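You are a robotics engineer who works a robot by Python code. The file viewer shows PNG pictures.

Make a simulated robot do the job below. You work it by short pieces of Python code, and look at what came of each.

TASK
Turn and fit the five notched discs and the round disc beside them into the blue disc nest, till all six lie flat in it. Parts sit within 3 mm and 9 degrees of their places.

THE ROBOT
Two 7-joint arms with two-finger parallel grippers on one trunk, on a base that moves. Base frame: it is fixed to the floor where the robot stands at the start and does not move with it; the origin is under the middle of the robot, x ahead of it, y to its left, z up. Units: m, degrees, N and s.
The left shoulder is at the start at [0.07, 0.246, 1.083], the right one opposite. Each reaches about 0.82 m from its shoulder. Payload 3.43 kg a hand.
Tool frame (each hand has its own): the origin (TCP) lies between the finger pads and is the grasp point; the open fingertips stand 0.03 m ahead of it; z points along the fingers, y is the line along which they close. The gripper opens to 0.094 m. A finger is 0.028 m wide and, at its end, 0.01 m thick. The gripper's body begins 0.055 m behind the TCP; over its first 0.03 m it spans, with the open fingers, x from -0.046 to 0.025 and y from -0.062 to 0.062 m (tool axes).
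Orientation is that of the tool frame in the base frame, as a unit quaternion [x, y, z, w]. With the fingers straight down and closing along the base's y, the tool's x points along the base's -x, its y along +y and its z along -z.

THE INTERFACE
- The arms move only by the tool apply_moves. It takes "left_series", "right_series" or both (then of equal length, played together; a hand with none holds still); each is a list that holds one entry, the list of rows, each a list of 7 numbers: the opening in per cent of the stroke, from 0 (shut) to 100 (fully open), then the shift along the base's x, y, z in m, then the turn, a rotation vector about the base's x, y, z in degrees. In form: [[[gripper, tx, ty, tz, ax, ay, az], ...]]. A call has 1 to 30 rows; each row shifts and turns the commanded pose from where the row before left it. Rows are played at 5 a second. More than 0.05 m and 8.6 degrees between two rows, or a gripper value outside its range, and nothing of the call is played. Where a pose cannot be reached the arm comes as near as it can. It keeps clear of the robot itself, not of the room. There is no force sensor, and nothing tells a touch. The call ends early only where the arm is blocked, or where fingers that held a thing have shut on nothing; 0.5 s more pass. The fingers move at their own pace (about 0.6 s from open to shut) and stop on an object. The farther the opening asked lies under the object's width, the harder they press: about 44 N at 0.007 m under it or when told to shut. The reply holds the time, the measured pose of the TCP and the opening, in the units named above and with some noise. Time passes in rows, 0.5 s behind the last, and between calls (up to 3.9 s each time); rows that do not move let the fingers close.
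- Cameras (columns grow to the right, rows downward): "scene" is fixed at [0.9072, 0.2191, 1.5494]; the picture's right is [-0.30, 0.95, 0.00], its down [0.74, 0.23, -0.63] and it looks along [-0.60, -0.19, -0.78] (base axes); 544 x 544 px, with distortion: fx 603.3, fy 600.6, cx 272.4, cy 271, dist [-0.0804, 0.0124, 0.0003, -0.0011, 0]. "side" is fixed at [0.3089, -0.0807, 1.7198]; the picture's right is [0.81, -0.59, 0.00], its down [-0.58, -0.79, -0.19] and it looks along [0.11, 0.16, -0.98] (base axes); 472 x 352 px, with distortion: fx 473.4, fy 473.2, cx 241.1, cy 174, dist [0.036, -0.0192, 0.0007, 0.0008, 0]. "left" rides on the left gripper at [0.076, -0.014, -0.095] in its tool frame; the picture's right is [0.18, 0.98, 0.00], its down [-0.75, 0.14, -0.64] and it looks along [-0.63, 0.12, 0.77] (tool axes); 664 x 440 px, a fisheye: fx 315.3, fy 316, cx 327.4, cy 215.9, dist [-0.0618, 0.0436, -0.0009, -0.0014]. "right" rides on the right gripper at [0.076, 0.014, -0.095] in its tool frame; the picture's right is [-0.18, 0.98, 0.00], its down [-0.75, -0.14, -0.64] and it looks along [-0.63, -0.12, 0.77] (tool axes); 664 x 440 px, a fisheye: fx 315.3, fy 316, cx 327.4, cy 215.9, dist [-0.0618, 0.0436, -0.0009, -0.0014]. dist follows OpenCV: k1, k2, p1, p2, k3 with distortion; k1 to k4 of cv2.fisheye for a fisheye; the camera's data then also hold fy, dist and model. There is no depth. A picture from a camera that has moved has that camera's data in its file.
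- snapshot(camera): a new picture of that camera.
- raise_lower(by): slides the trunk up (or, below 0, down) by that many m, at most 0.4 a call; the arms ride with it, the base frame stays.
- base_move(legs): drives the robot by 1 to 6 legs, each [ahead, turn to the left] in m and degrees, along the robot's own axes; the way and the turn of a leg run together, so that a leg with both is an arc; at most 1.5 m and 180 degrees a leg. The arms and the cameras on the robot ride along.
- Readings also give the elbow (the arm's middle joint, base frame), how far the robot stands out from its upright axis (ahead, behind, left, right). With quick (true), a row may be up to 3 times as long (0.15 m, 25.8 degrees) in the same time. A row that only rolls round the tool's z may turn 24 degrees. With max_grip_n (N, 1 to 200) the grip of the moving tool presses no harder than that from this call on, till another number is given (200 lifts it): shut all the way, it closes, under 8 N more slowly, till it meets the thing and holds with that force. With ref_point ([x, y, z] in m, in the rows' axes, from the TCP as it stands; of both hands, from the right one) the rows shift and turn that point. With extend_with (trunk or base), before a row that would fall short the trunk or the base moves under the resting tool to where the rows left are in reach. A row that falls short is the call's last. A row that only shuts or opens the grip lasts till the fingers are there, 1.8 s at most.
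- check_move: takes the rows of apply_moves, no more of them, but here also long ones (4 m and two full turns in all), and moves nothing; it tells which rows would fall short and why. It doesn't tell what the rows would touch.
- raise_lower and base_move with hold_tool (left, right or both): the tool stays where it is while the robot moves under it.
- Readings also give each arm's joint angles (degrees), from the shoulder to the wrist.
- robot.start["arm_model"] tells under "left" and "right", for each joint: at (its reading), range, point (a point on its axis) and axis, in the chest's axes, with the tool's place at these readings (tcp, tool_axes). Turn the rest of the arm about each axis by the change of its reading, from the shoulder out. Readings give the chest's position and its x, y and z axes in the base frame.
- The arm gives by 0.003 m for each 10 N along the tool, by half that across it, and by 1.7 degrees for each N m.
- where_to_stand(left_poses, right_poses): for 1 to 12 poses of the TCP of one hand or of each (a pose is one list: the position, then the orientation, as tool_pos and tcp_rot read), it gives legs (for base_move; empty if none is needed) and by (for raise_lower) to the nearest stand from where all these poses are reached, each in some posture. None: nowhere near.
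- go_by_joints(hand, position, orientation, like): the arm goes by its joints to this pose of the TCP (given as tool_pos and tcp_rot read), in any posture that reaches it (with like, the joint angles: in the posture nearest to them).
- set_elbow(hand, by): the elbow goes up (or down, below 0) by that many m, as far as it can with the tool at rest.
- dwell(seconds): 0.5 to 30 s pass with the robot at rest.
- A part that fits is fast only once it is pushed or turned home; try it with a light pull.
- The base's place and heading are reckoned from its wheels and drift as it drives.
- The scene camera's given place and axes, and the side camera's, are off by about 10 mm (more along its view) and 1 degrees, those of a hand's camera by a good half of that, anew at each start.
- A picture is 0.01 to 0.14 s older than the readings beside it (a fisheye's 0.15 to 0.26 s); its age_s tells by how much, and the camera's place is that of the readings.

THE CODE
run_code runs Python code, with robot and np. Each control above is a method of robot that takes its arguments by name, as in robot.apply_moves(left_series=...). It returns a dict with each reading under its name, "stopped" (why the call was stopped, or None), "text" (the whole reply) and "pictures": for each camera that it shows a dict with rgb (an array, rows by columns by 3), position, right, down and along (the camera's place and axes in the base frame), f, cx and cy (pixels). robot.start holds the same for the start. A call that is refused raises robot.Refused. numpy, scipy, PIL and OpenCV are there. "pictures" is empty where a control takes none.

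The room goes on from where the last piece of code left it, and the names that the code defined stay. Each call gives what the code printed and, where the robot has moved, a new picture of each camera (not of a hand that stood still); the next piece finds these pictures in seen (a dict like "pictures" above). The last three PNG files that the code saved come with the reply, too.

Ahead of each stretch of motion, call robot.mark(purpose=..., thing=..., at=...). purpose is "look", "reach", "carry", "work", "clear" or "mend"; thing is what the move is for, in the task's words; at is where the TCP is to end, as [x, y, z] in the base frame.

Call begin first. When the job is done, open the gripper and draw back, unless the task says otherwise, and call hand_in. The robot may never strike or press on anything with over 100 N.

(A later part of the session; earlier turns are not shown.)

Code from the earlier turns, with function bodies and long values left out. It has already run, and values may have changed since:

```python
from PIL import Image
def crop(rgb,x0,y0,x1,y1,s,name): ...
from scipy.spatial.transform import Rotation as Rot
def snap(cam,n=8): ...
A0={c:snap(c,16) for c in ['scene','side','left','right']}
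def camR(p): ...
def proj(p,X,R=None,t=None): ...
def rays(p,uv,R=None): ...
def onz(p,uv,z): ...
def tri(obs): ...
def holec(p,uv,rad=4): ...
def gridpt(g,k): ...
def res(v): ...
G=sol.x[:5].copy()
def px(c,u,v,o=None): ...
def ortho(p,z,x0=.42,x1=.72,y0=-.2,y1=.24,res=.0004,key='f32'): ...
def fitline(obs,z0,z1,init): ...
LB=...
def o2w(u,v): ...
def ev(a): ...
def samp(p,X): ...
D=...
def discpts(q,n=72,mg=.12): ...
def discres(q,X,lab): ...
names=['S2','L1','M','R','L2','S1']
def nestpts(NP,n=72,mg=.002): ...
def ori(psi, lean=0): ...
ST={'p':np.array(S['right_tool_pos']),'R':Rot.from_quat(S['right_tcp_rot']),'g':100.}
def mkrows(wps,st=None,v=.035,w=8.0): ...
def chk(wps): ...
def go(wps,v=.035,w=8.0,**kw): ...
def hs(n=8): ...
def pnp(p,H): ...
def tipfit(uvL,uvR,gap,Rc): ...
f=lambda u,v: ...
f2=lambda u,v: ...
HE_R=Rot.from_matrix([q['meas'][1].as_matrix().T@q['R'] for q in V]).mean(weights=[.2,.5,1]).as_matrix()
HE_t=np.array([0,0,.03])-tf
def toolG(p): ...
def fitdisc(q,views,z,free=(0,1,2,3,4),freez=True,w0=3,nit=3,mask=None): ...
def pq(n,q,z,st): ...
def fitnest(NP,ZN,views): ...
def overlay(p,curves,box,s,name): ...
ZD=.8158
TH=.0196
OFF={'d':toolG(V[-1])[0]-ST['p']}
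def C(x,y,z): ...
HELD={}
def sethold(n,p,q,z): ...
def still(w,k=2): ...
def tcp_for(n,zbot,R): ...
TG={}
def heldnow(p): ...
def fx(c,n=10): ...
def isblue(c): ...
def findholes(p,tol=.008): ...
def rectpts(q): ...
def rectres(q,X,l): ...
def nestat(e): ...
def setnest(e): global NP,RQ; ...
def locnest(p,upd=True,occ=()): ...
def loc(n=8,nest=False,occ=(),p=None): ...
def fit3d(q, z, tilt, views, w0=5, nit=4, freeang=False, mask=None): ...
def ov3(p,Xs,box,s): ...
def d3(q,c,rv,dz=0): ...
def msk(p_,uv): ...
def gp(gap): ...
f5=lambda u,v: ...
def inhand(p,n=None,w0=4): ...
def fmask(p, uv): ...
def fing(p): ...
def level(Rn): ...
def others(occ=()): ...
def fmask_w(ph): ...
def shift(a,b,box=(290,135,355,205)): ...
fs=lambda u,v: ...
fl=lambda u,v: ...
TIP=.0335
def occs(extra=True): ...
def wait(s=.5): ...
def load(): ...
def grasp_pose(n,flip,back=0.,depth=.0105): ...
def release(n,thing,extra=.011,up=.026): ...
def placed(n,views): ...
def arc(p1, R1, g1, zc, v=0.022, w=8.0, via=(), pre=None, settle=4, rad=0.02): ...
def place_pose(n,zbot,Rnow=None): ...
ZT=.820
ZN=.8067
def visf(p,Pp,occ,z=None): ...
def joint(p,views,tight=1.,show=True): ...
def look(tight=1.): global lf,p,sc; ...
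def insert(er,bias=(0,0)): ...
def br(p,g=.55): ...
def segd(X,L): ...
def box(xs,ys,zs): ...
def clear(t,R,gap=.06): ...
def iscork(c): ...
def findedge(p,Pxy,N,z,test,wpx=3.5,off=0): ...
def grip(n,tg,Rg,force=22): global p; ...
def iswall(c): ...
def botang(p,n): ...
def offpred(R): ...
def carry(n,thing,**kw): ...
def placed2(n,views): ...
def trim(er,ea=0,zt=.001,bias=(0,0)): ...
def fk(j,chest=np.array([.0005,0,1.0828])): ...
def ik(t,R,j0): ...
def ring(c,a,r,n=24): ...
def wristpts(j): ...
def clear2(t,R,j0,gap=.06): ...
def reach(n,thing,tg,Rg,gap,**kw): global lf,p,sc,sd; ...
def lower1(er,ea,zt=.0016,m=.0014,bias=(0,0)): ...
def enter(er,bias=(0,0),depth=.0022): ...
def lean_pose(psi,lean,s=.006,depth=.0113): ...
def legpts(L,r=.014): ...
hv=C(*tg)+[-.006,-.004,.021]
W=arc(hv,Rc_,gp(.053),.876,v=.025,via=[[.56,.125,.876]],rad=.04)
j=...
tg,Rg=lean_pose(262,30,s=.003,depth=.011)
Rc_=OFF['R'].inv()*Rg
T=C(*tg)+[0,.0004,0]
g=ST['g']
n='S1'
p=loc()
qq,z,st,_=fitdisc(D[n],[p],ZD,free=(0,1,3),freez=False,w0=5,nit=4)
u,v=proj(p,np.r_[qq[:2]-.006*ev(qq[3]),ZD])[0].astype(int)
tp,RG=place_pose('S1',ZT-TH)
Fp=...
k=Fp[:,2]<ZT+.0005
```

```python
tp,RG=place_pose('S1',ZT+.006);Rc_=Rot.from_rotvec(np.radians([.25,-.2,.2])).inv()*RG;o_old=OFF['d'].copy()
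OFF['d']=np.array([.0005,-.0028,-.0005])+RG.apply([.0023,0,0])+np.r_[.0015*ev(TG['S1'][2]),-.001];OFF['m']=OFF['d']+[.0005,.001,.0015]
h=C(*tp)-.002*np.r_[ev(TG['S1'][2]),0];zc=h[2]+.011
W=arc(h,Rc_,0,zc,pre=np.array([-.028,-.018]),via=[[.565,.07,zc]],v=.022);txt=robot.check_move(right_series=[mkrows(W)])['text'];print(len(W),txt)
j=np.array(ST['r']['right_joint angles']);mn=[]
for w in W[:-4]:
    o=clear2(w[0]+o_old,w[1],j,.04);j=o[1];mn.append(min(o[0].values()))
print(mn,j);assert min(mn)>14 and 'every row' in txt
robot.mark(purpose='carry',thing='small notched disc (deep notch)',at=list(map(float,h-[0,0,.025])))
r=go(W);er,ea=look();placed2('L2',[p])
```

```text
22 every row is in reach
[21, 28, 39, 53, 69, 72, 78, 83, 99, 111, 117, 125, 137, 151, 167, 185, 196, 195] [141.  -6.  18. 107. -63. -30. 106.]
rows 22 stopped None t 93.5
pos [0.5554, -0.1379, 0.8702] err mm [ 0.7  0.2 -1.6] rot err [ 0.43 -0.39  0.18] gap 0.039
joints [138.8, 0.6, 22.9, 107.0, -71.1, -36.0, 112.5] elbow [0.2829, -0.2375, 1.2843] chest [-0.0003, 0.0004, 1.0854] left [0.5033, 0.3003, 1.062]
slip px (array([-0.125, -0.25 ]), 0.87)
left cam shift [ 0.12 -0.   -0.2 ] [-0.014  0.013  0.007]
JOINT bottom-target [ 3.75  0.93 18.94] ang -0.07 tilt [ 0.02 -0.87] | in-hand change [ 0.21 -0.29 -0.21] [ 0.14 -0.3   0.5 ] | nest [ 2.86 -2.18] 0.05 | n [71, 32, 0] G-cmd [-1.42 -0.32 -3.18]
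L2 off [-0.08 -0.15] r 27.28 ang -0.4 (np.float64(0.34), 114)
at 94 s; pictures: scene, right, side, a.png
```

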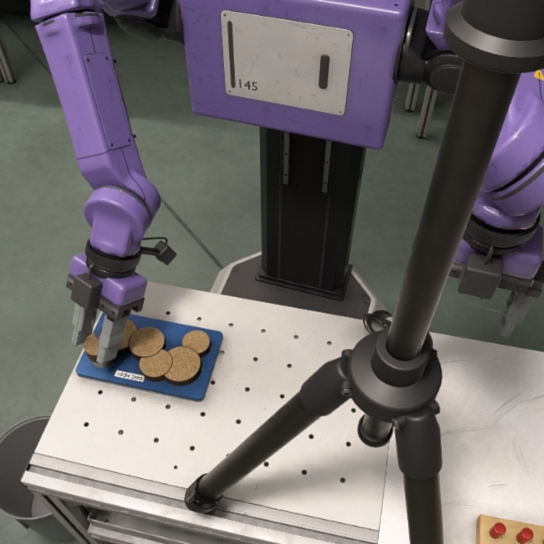

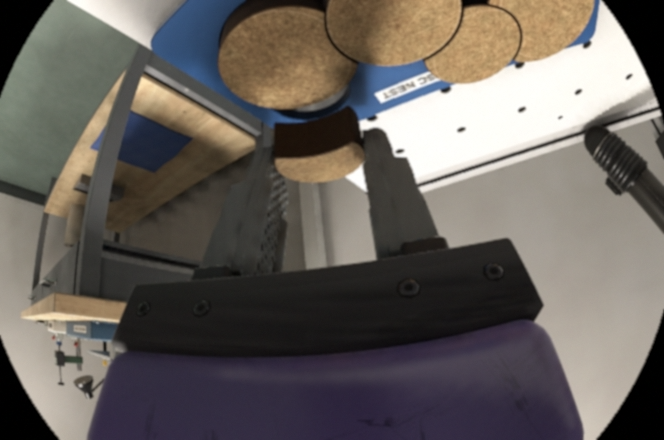

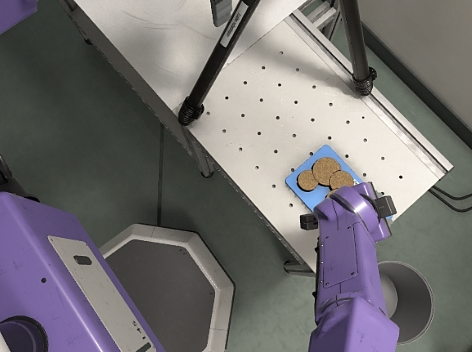

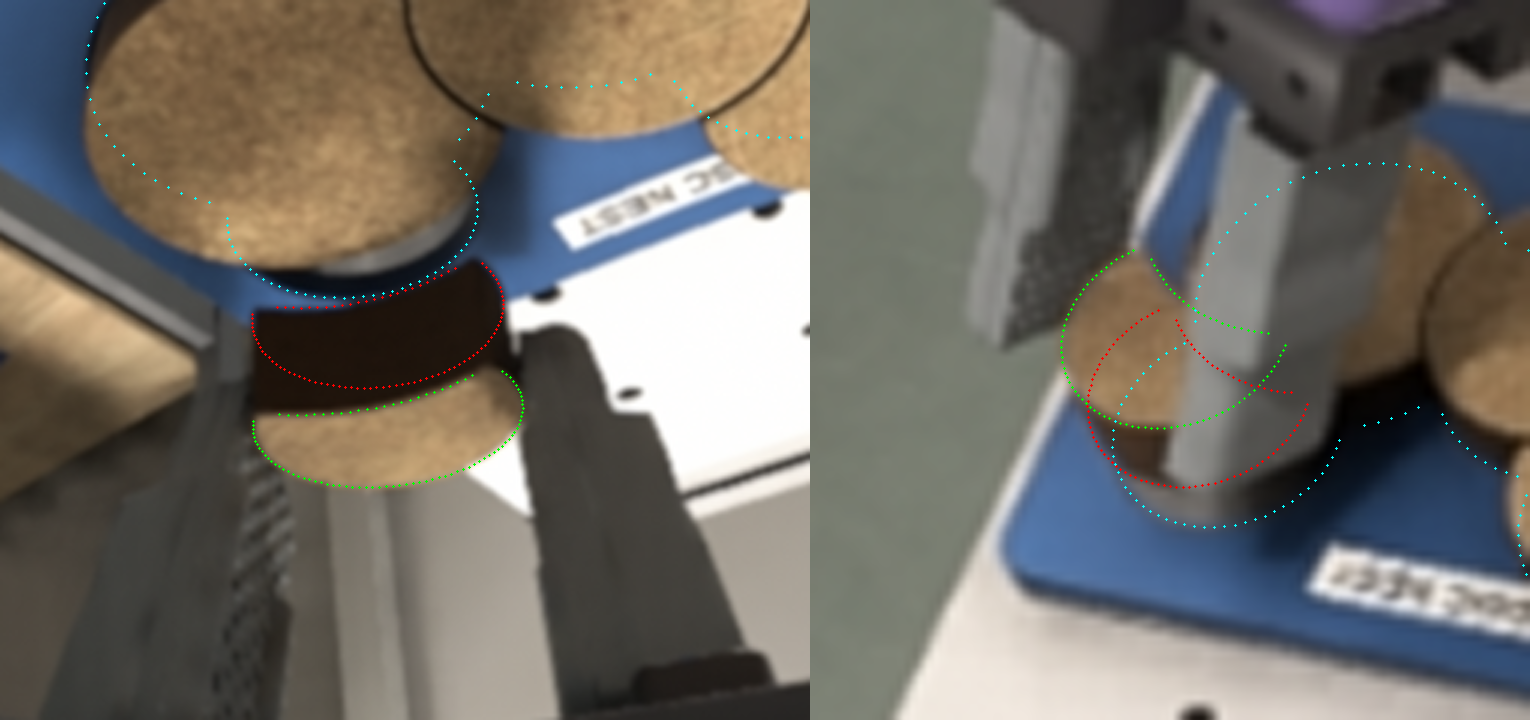

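```python
def lower1(er,ea,zt=.0018,m=.0014,bias=(0,0),tilt=(0,0)):
    n=HELD['n'];aw=-np.r_[ev(TG[n][2]),0];dR=Rot.from_rotvec(np.radians([-tilt[0],-tilt[1],-ea]));R=dR*ST['R']
    b=(OFF['R']*ST['R']).apply(HELD['c']-HELD['up']*TH);base=ST['p']-er+b-dR.apply(b)+np.r_[bias,0]
    return go([(base+aw*m+[0,0,er[2]-.002],R,0),(base+aw*m+[0,0,.011],R,0,.004),(base+[0,0,.0065],R,0)]+still((base+[0,0,zt],R,0,.002),4))
r=lower1(er,ea,m=.002,tilt=(0,-.6));er,ea=look();placed2('L2',[p])
```

```text
rows 11 stopped None t 95.8
pos [0.5526, -0.1386, 0.8536] err mm [ 1.2  0.4 -1.2] rot err [ 0.22 -0.11  0.13] gap 0.039
joints [137.0, -1.0, 21.9, 106.6, -72.4, -34.5, 113.9] elbow [0.2847, -0.2335, 1.2773] chest [-0.0003, 0.0004, 1.0854] left [0.5033, 0.3003, 1.062]
slip px (array([-0.125, -0.25 ]), 0.88)
left cam shift [ 0.29  0.05 -0.09] [-0.013  0.035  0.003]
JOINT bottom-target [0.16 0.51 1.7 ] ang 0.05 tilt [-0.02  0.26] | in-hand change [ 0.14 -0.27 -0.04] [ 0.15 -0.06  0.49] | nest [ 2.73 -2.43] 0.0 | n [72, 32, 0] G-cmd [-1.29  0.01 -3.12]
L2 off [-0.46  0.69] r 27.67 ang 1.4 (np.float64(0.3), 125)
at 96 s; pictures: scene, right, side, a.png
```

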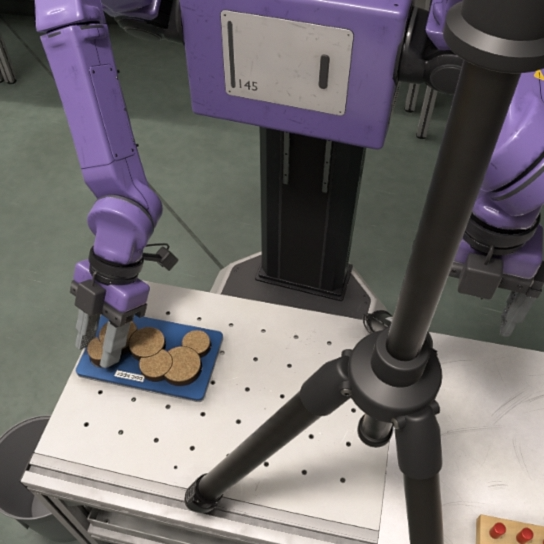

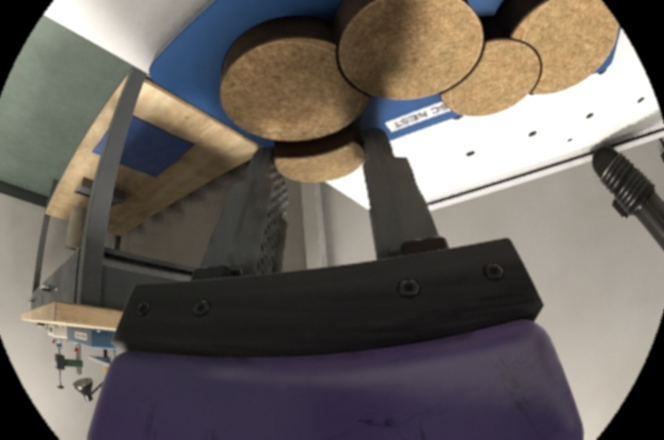

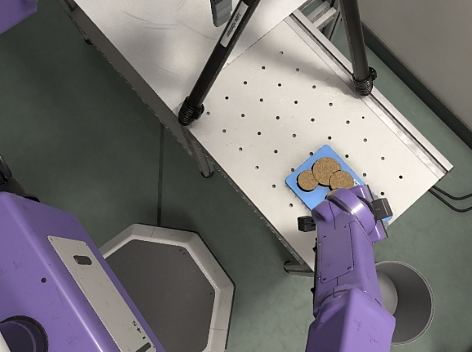

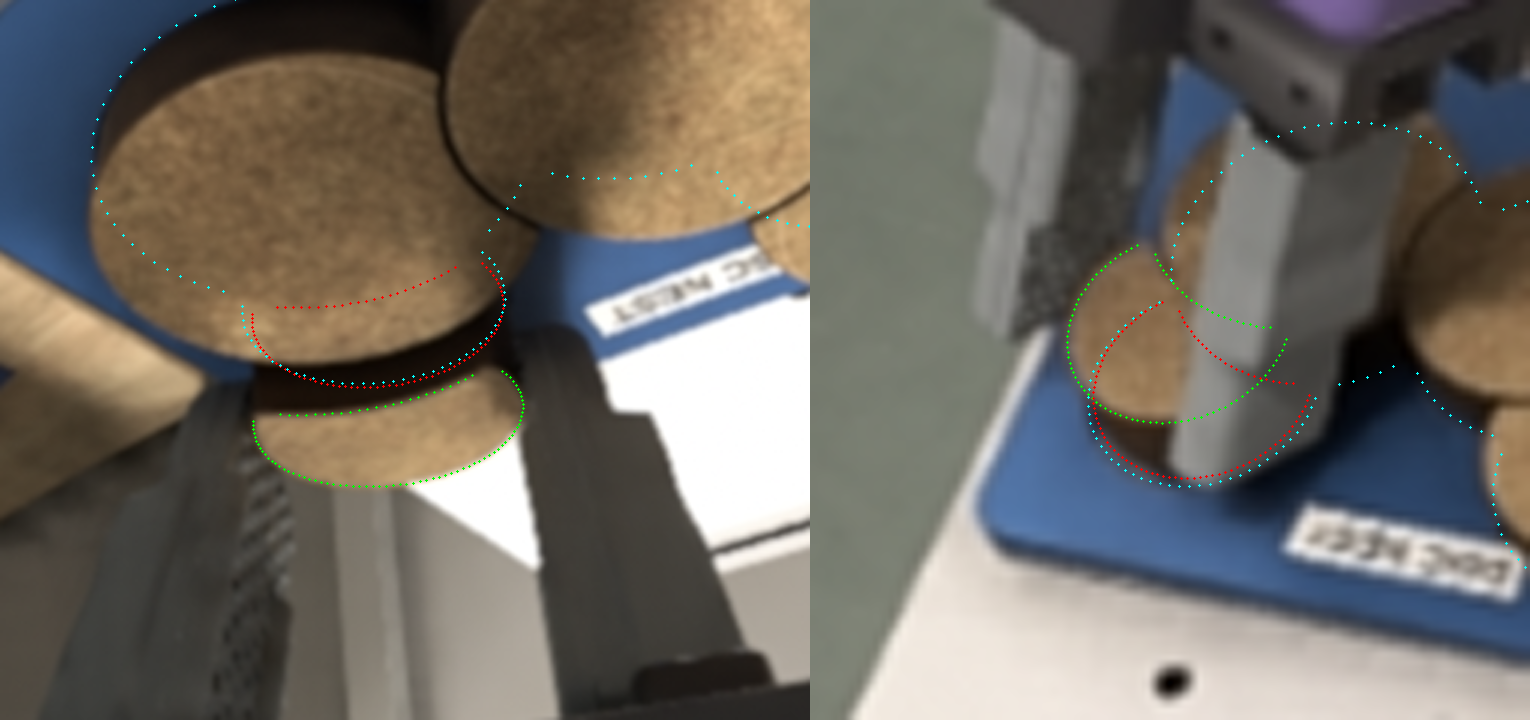

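```python
r=enter(er,(.00012,.00015));er,ea=look()
```

```text
rows 7 stopped None t 97.3
pos [0.5522, -0.1402, 0.85] err mm [ 0.9 -0.8 -0.9] rot err [ 0.22 -0.11  0.13] gap 0.039
joints [136.5, -1.3, 21.4, 106.5, -73.1, -33.9, 114.4] elbow [0.2875, -0.23, 1.279] chest [-0.0003, 0.0004, 1.0854] left [0.5033, 0.3003, 1.062]
slip px (array([-0.125, -0.25 ]), 0.87)
left cam shift [ 0.35  0.2  -0.41] [-0.037  0.022 -0.002]
JOINT bottom-target [ 0.36 -0.54 -1.72] ang 0.46 tilt [-0.08  0.4 ] | in-hand change [ 0.18 -0.27 -0.03] [ 0.18 -0.03  0.48] | nest [ 2.84 -2.22] -0.01 | n [74, 36, 0] G-cmd [-0.83 -0.46 -2.6 ]
at 97 s; pictures: scene, right, side, a.png
```

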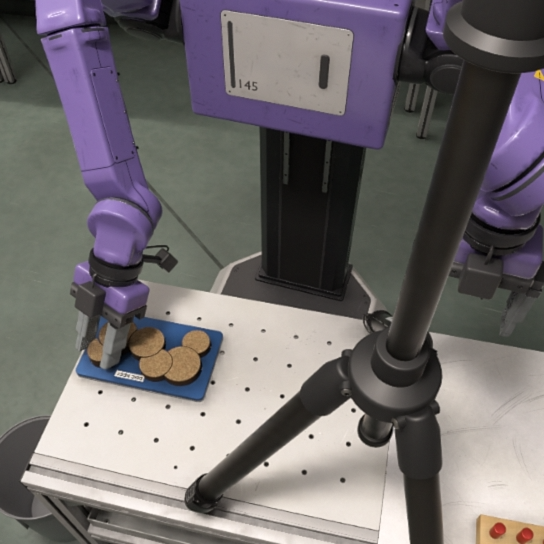

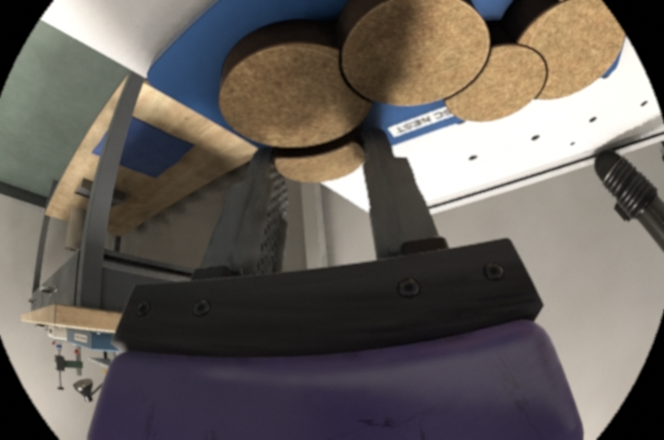

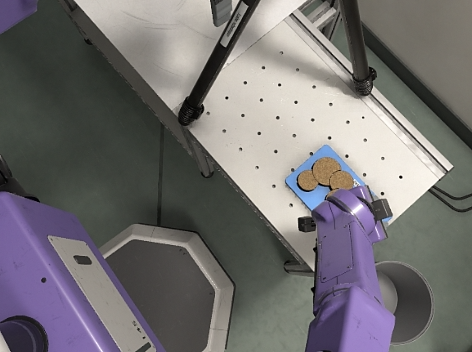

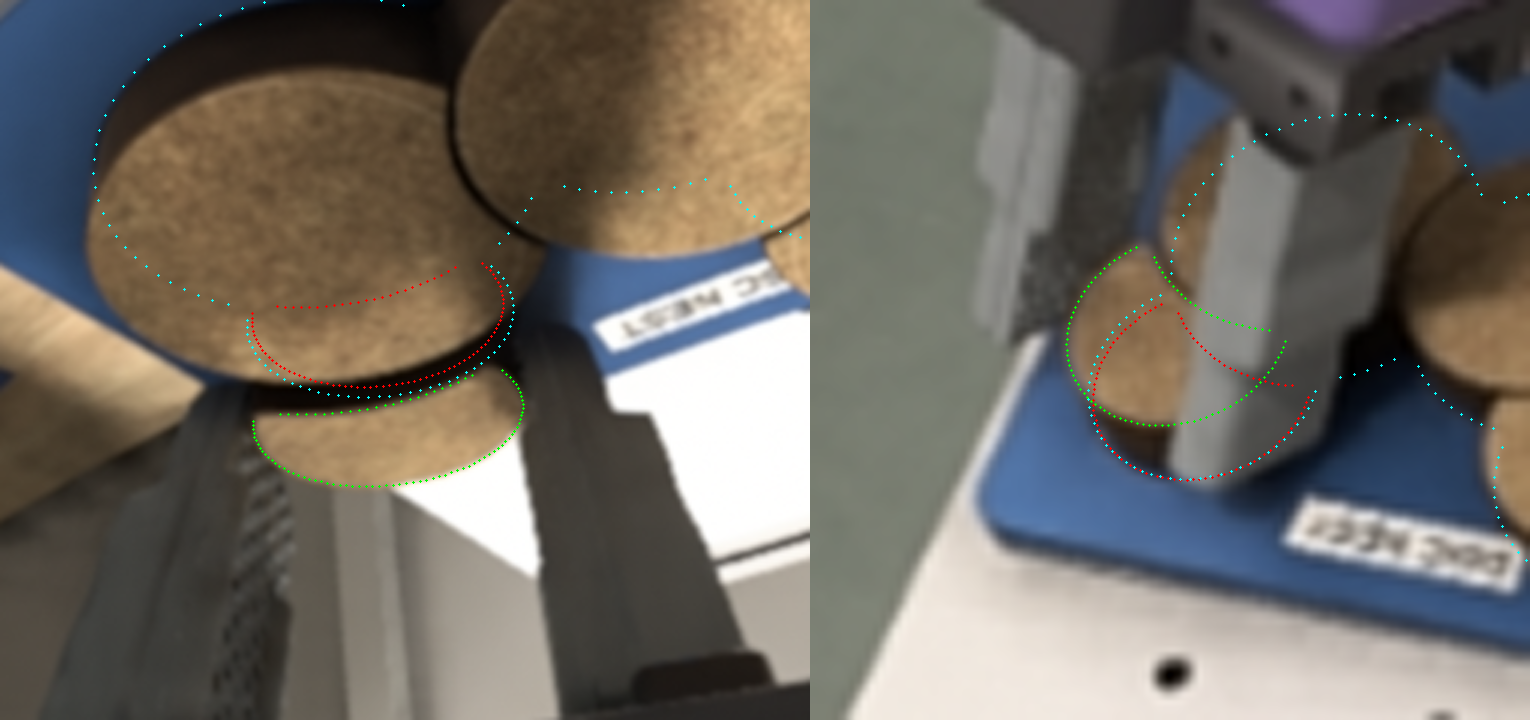

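```python
r=go(still((ST['p']+[-.0002,.0003,-.004],ST['R'],0,.002),2));er,ea=look()
assert er[2]<-.0045
release('S1','small notched disc (deep notch)',extra=.011,up=.024)
pe=np.array([.43,-.215,1.0]);robot.mark(purpose='clear',thing='disc nest',at=list(map(float,pe)))
p0_=ST['p'].copy();R0_=ST['R'];rv=(ori(185)*R0_.inv()).as_rotvec();g0=ST['g'];W=[]
sp=np.array([2,3,3,3,3,3,3,2,1.]);mid=p0_+[-.01,0,.06]
for s in np.cumsum(sp)/sp.sum():W.append(((1-s)**2*p0_+2*s*(1-s)*mid+s*s*pe,Rot.from_rotvec(rv*s)*R0_,min(100,g0+(100-g0)*s),.05))
r=go(W+[W[-1]]*3)
p=hs();sc=fx('scene',12);sd=fx('side',12);lf=fx('left',12)
crop(sc['rgb'],65,300,235,410,8,'a.png')
```

```text
rows 5 stopped None t 98.4
pos [0.5519, -0.1394, 0.8464] err mm [ 0.8 -0.3 -0.5] rot err [ 0.32 -0.13  0.16] gap 0.039
joints [136.2, -1.9, 21.1, 106.5, -74.0, -33.2, 115.4] elbow [0.2895, -0.2262, 1.2733] chest [-0.0002, 0.0005, 1.0854] left [0.5034, 0.3004, 1.0619]
slip px (array([-0.125, -0.125]), 0.89)
left cam shift [ 0.51  0.51 -0.06] [-0.032  0.059  0.001]
JOINT bottom-target [ 0.05 -0.19 -4.61] ang -0.05 tilt [0.01 0.54] | in-hand change [ 0.14 -0.16 -0.01] [0.17 0.06 0.55] | nest [ 3.03 -2.05] 0.0 | n [75, 35, 0] G-cmd [-0.74 -0.34 -1.48]
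rows 3 stopped None t 99.8
pos [0.5515, -0.1389, 0.87] err mm [ 0.4  0.2 -0.9] rot err [ 0.32 -0.13  0.16] gap 0.0489
joints [138.9, 1.1, 23.2, 107.4, -70.2, -36.7, 111.6] elbow [0.2821, -0.2406, 1.2858] chest [-0.0002, 0.0003, 1.0853] left [0.5034, 0.3002, 1.0619]
rows 12 stopped None t 102.3
pos [0.4303, -0.2149, 0.9981] err mm [ 0.3  0.1 -1.9] rot err [ 0.58 -0.2  -0.07] gap 0.0921
joints [156.9, 41.0, 31.4, 117.9, -26.2, -82.1, 62.6] elbow [0.1843, -0.4228, 1.2865] chest [-0.0002, 0.0003, 1.085] left [0.5034, 0.3002, 1.0619]
at 102 s; pictures: scene, right, side, a.png
```

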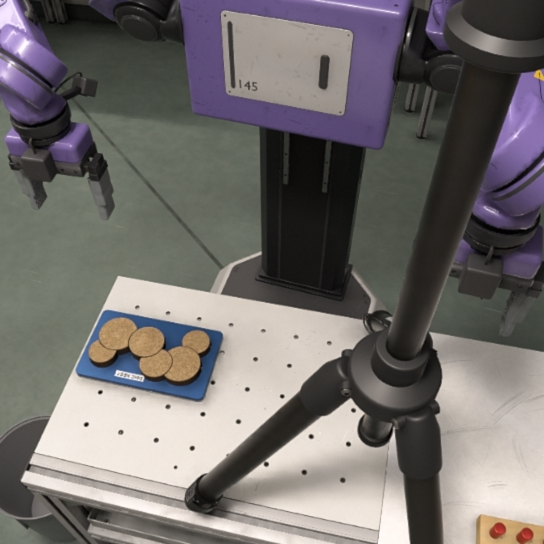

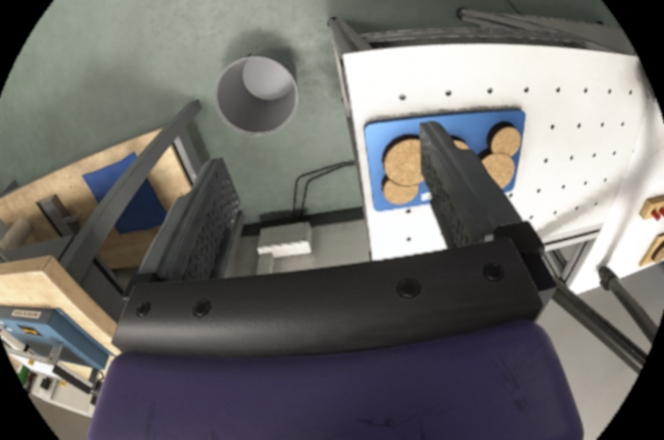

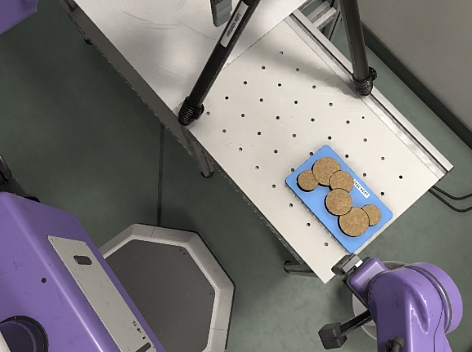

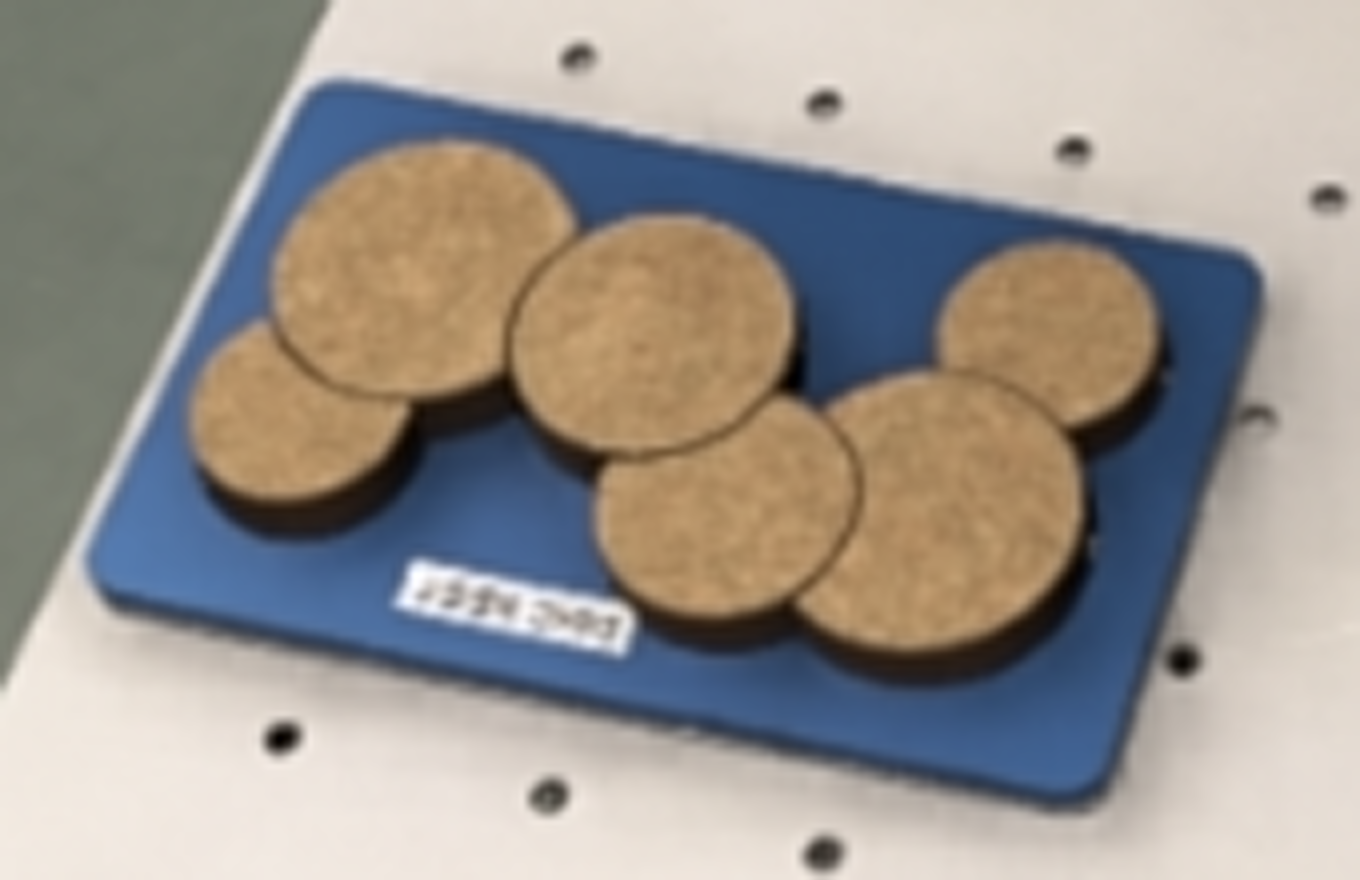

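```python
pnp(lf,findholes(lf));locnest(sc,True,occs(False));OFF['m']=np.array([-.002,-.002,0]);p=loc(p=p)
for n in names:placed(n,[sc,sd,lf,p])
print('tripod shift px',shift(A0['scene'],sc,(340,340,440,430)),shift(A0['scene'],sc,(180,465,230,515)))
Xs=[]
for n in names:
    q=D[n].copy();q[:2]=TG[n][:2];q[3]=TG[n][2];Pp=discpts(q,40)[0];Xs.append((np.c_[Pp,np.full(len(Pp),ZT)],(0,255,0)))
Image.fromarray(np.hstack([ov3(lf,Xs,(10,15,125,125),7),ov3(sd,Xs,(282,143,397,253),7)])).save('a.png')
```

```text
holes 25 edges 0 89 mad 0.06 nest [ 3.  -2.2] -0.05 bias -0.01
pnp (24, np.float64(0.094)) toolG [ 428.84 -216.86  998.83] G-cmd [-1.16 -1.86 -1.17] G-meas [-1.46 -1.96  0.73] rot [ 0.7  -0.73  0.26]
3d [503.48 -20.74 819.79] [ 0.1 -0.5  1.8] 0.19 [119, 68, 123, 122]
S2 off mm [ 0.1 -0.3] top 0.8198 rot [ 0.1 -0.5  1.8]
3d [543.78 -27.71 819.91] [ 0.8  0.3 -0. ] 0.19 [113, 67, 119, 63]
L1 off mm [0.05 0.  ] top 0.8199 rot [ 0.8  0.3 -0. ]
3d [553.21 -62.02 819.78] [ 3.9 -0.9 -1.7] 0.22 [114, 63, 120]
M off mm [ 0.55 -0.49] top 0.8198 rot [ 3.9 -0.9 -1.7]
3d [524.67 -88.38 820.07] [ 0.8 -1.   0. ] 0.22 [86, 52, 89]
R off mm [-0.97 -0.02] top 0.8201 rot [ 0.8 -1.   0. ]
3d [ 524.31 -134.31  820.26] [ 2.3 -0.2 -0.7] 0.27 [120, 64, 119, 69]
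L2 off mm [-1.23 -0.66] top 0.8203 rot [ 2.3 -0.2 -0.7]
3d [ 558.04 -142.72  820.24] [-0.2  1.9  0.9] 0.19 [118, 102, 119, 120]
S1 off mm [-0.1 -0.1] top 0.8202 rot [-0.2  1.9  0.9]
tripod shift px (array([0., 0.]), 1.0) (array([0., 0.]), 1.0)
at 102 s; pictures: a.png
```

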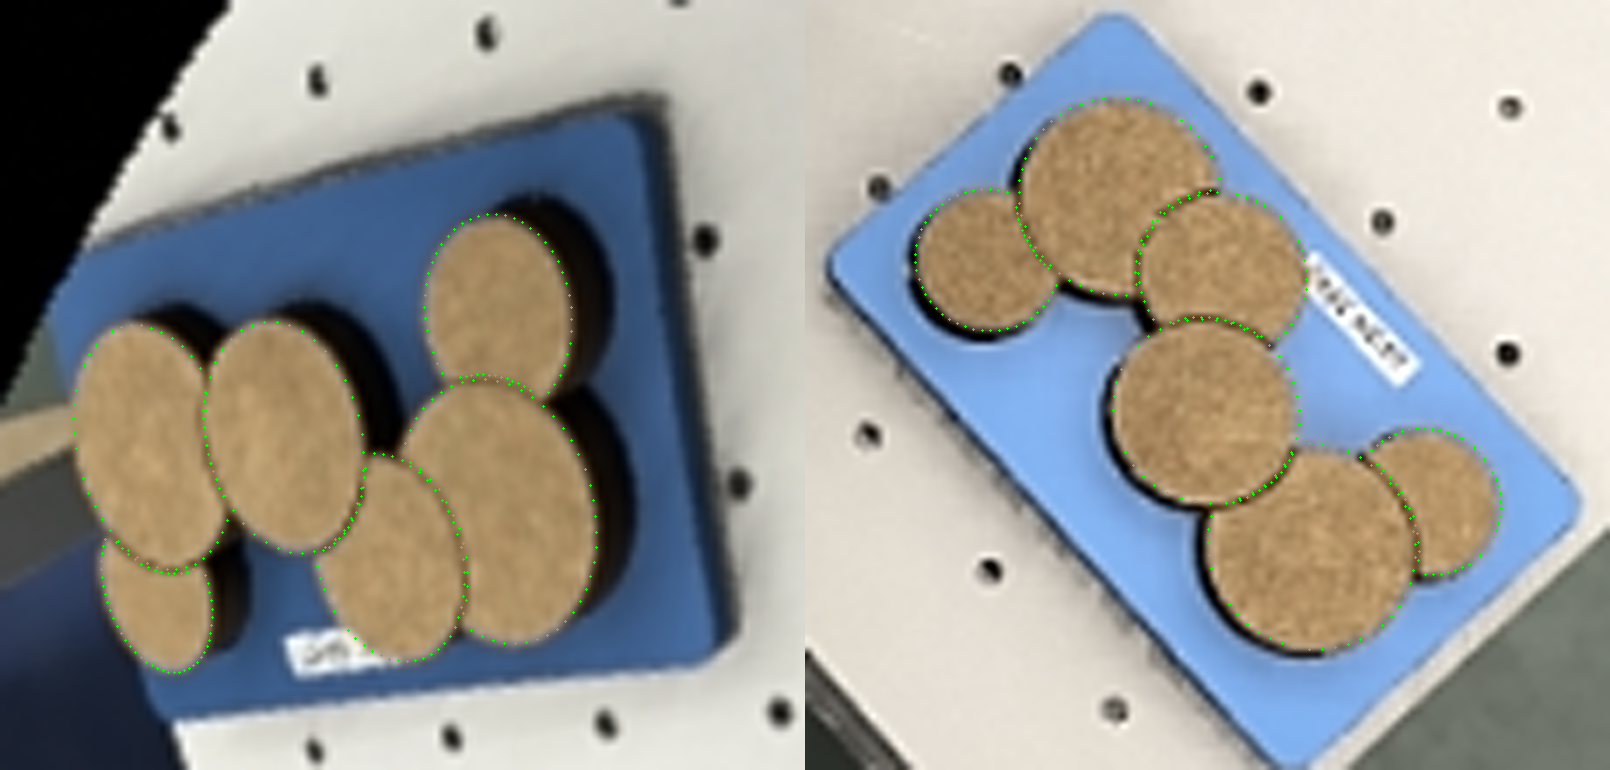

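Request:
hand_in()

```text
Handed in.
```

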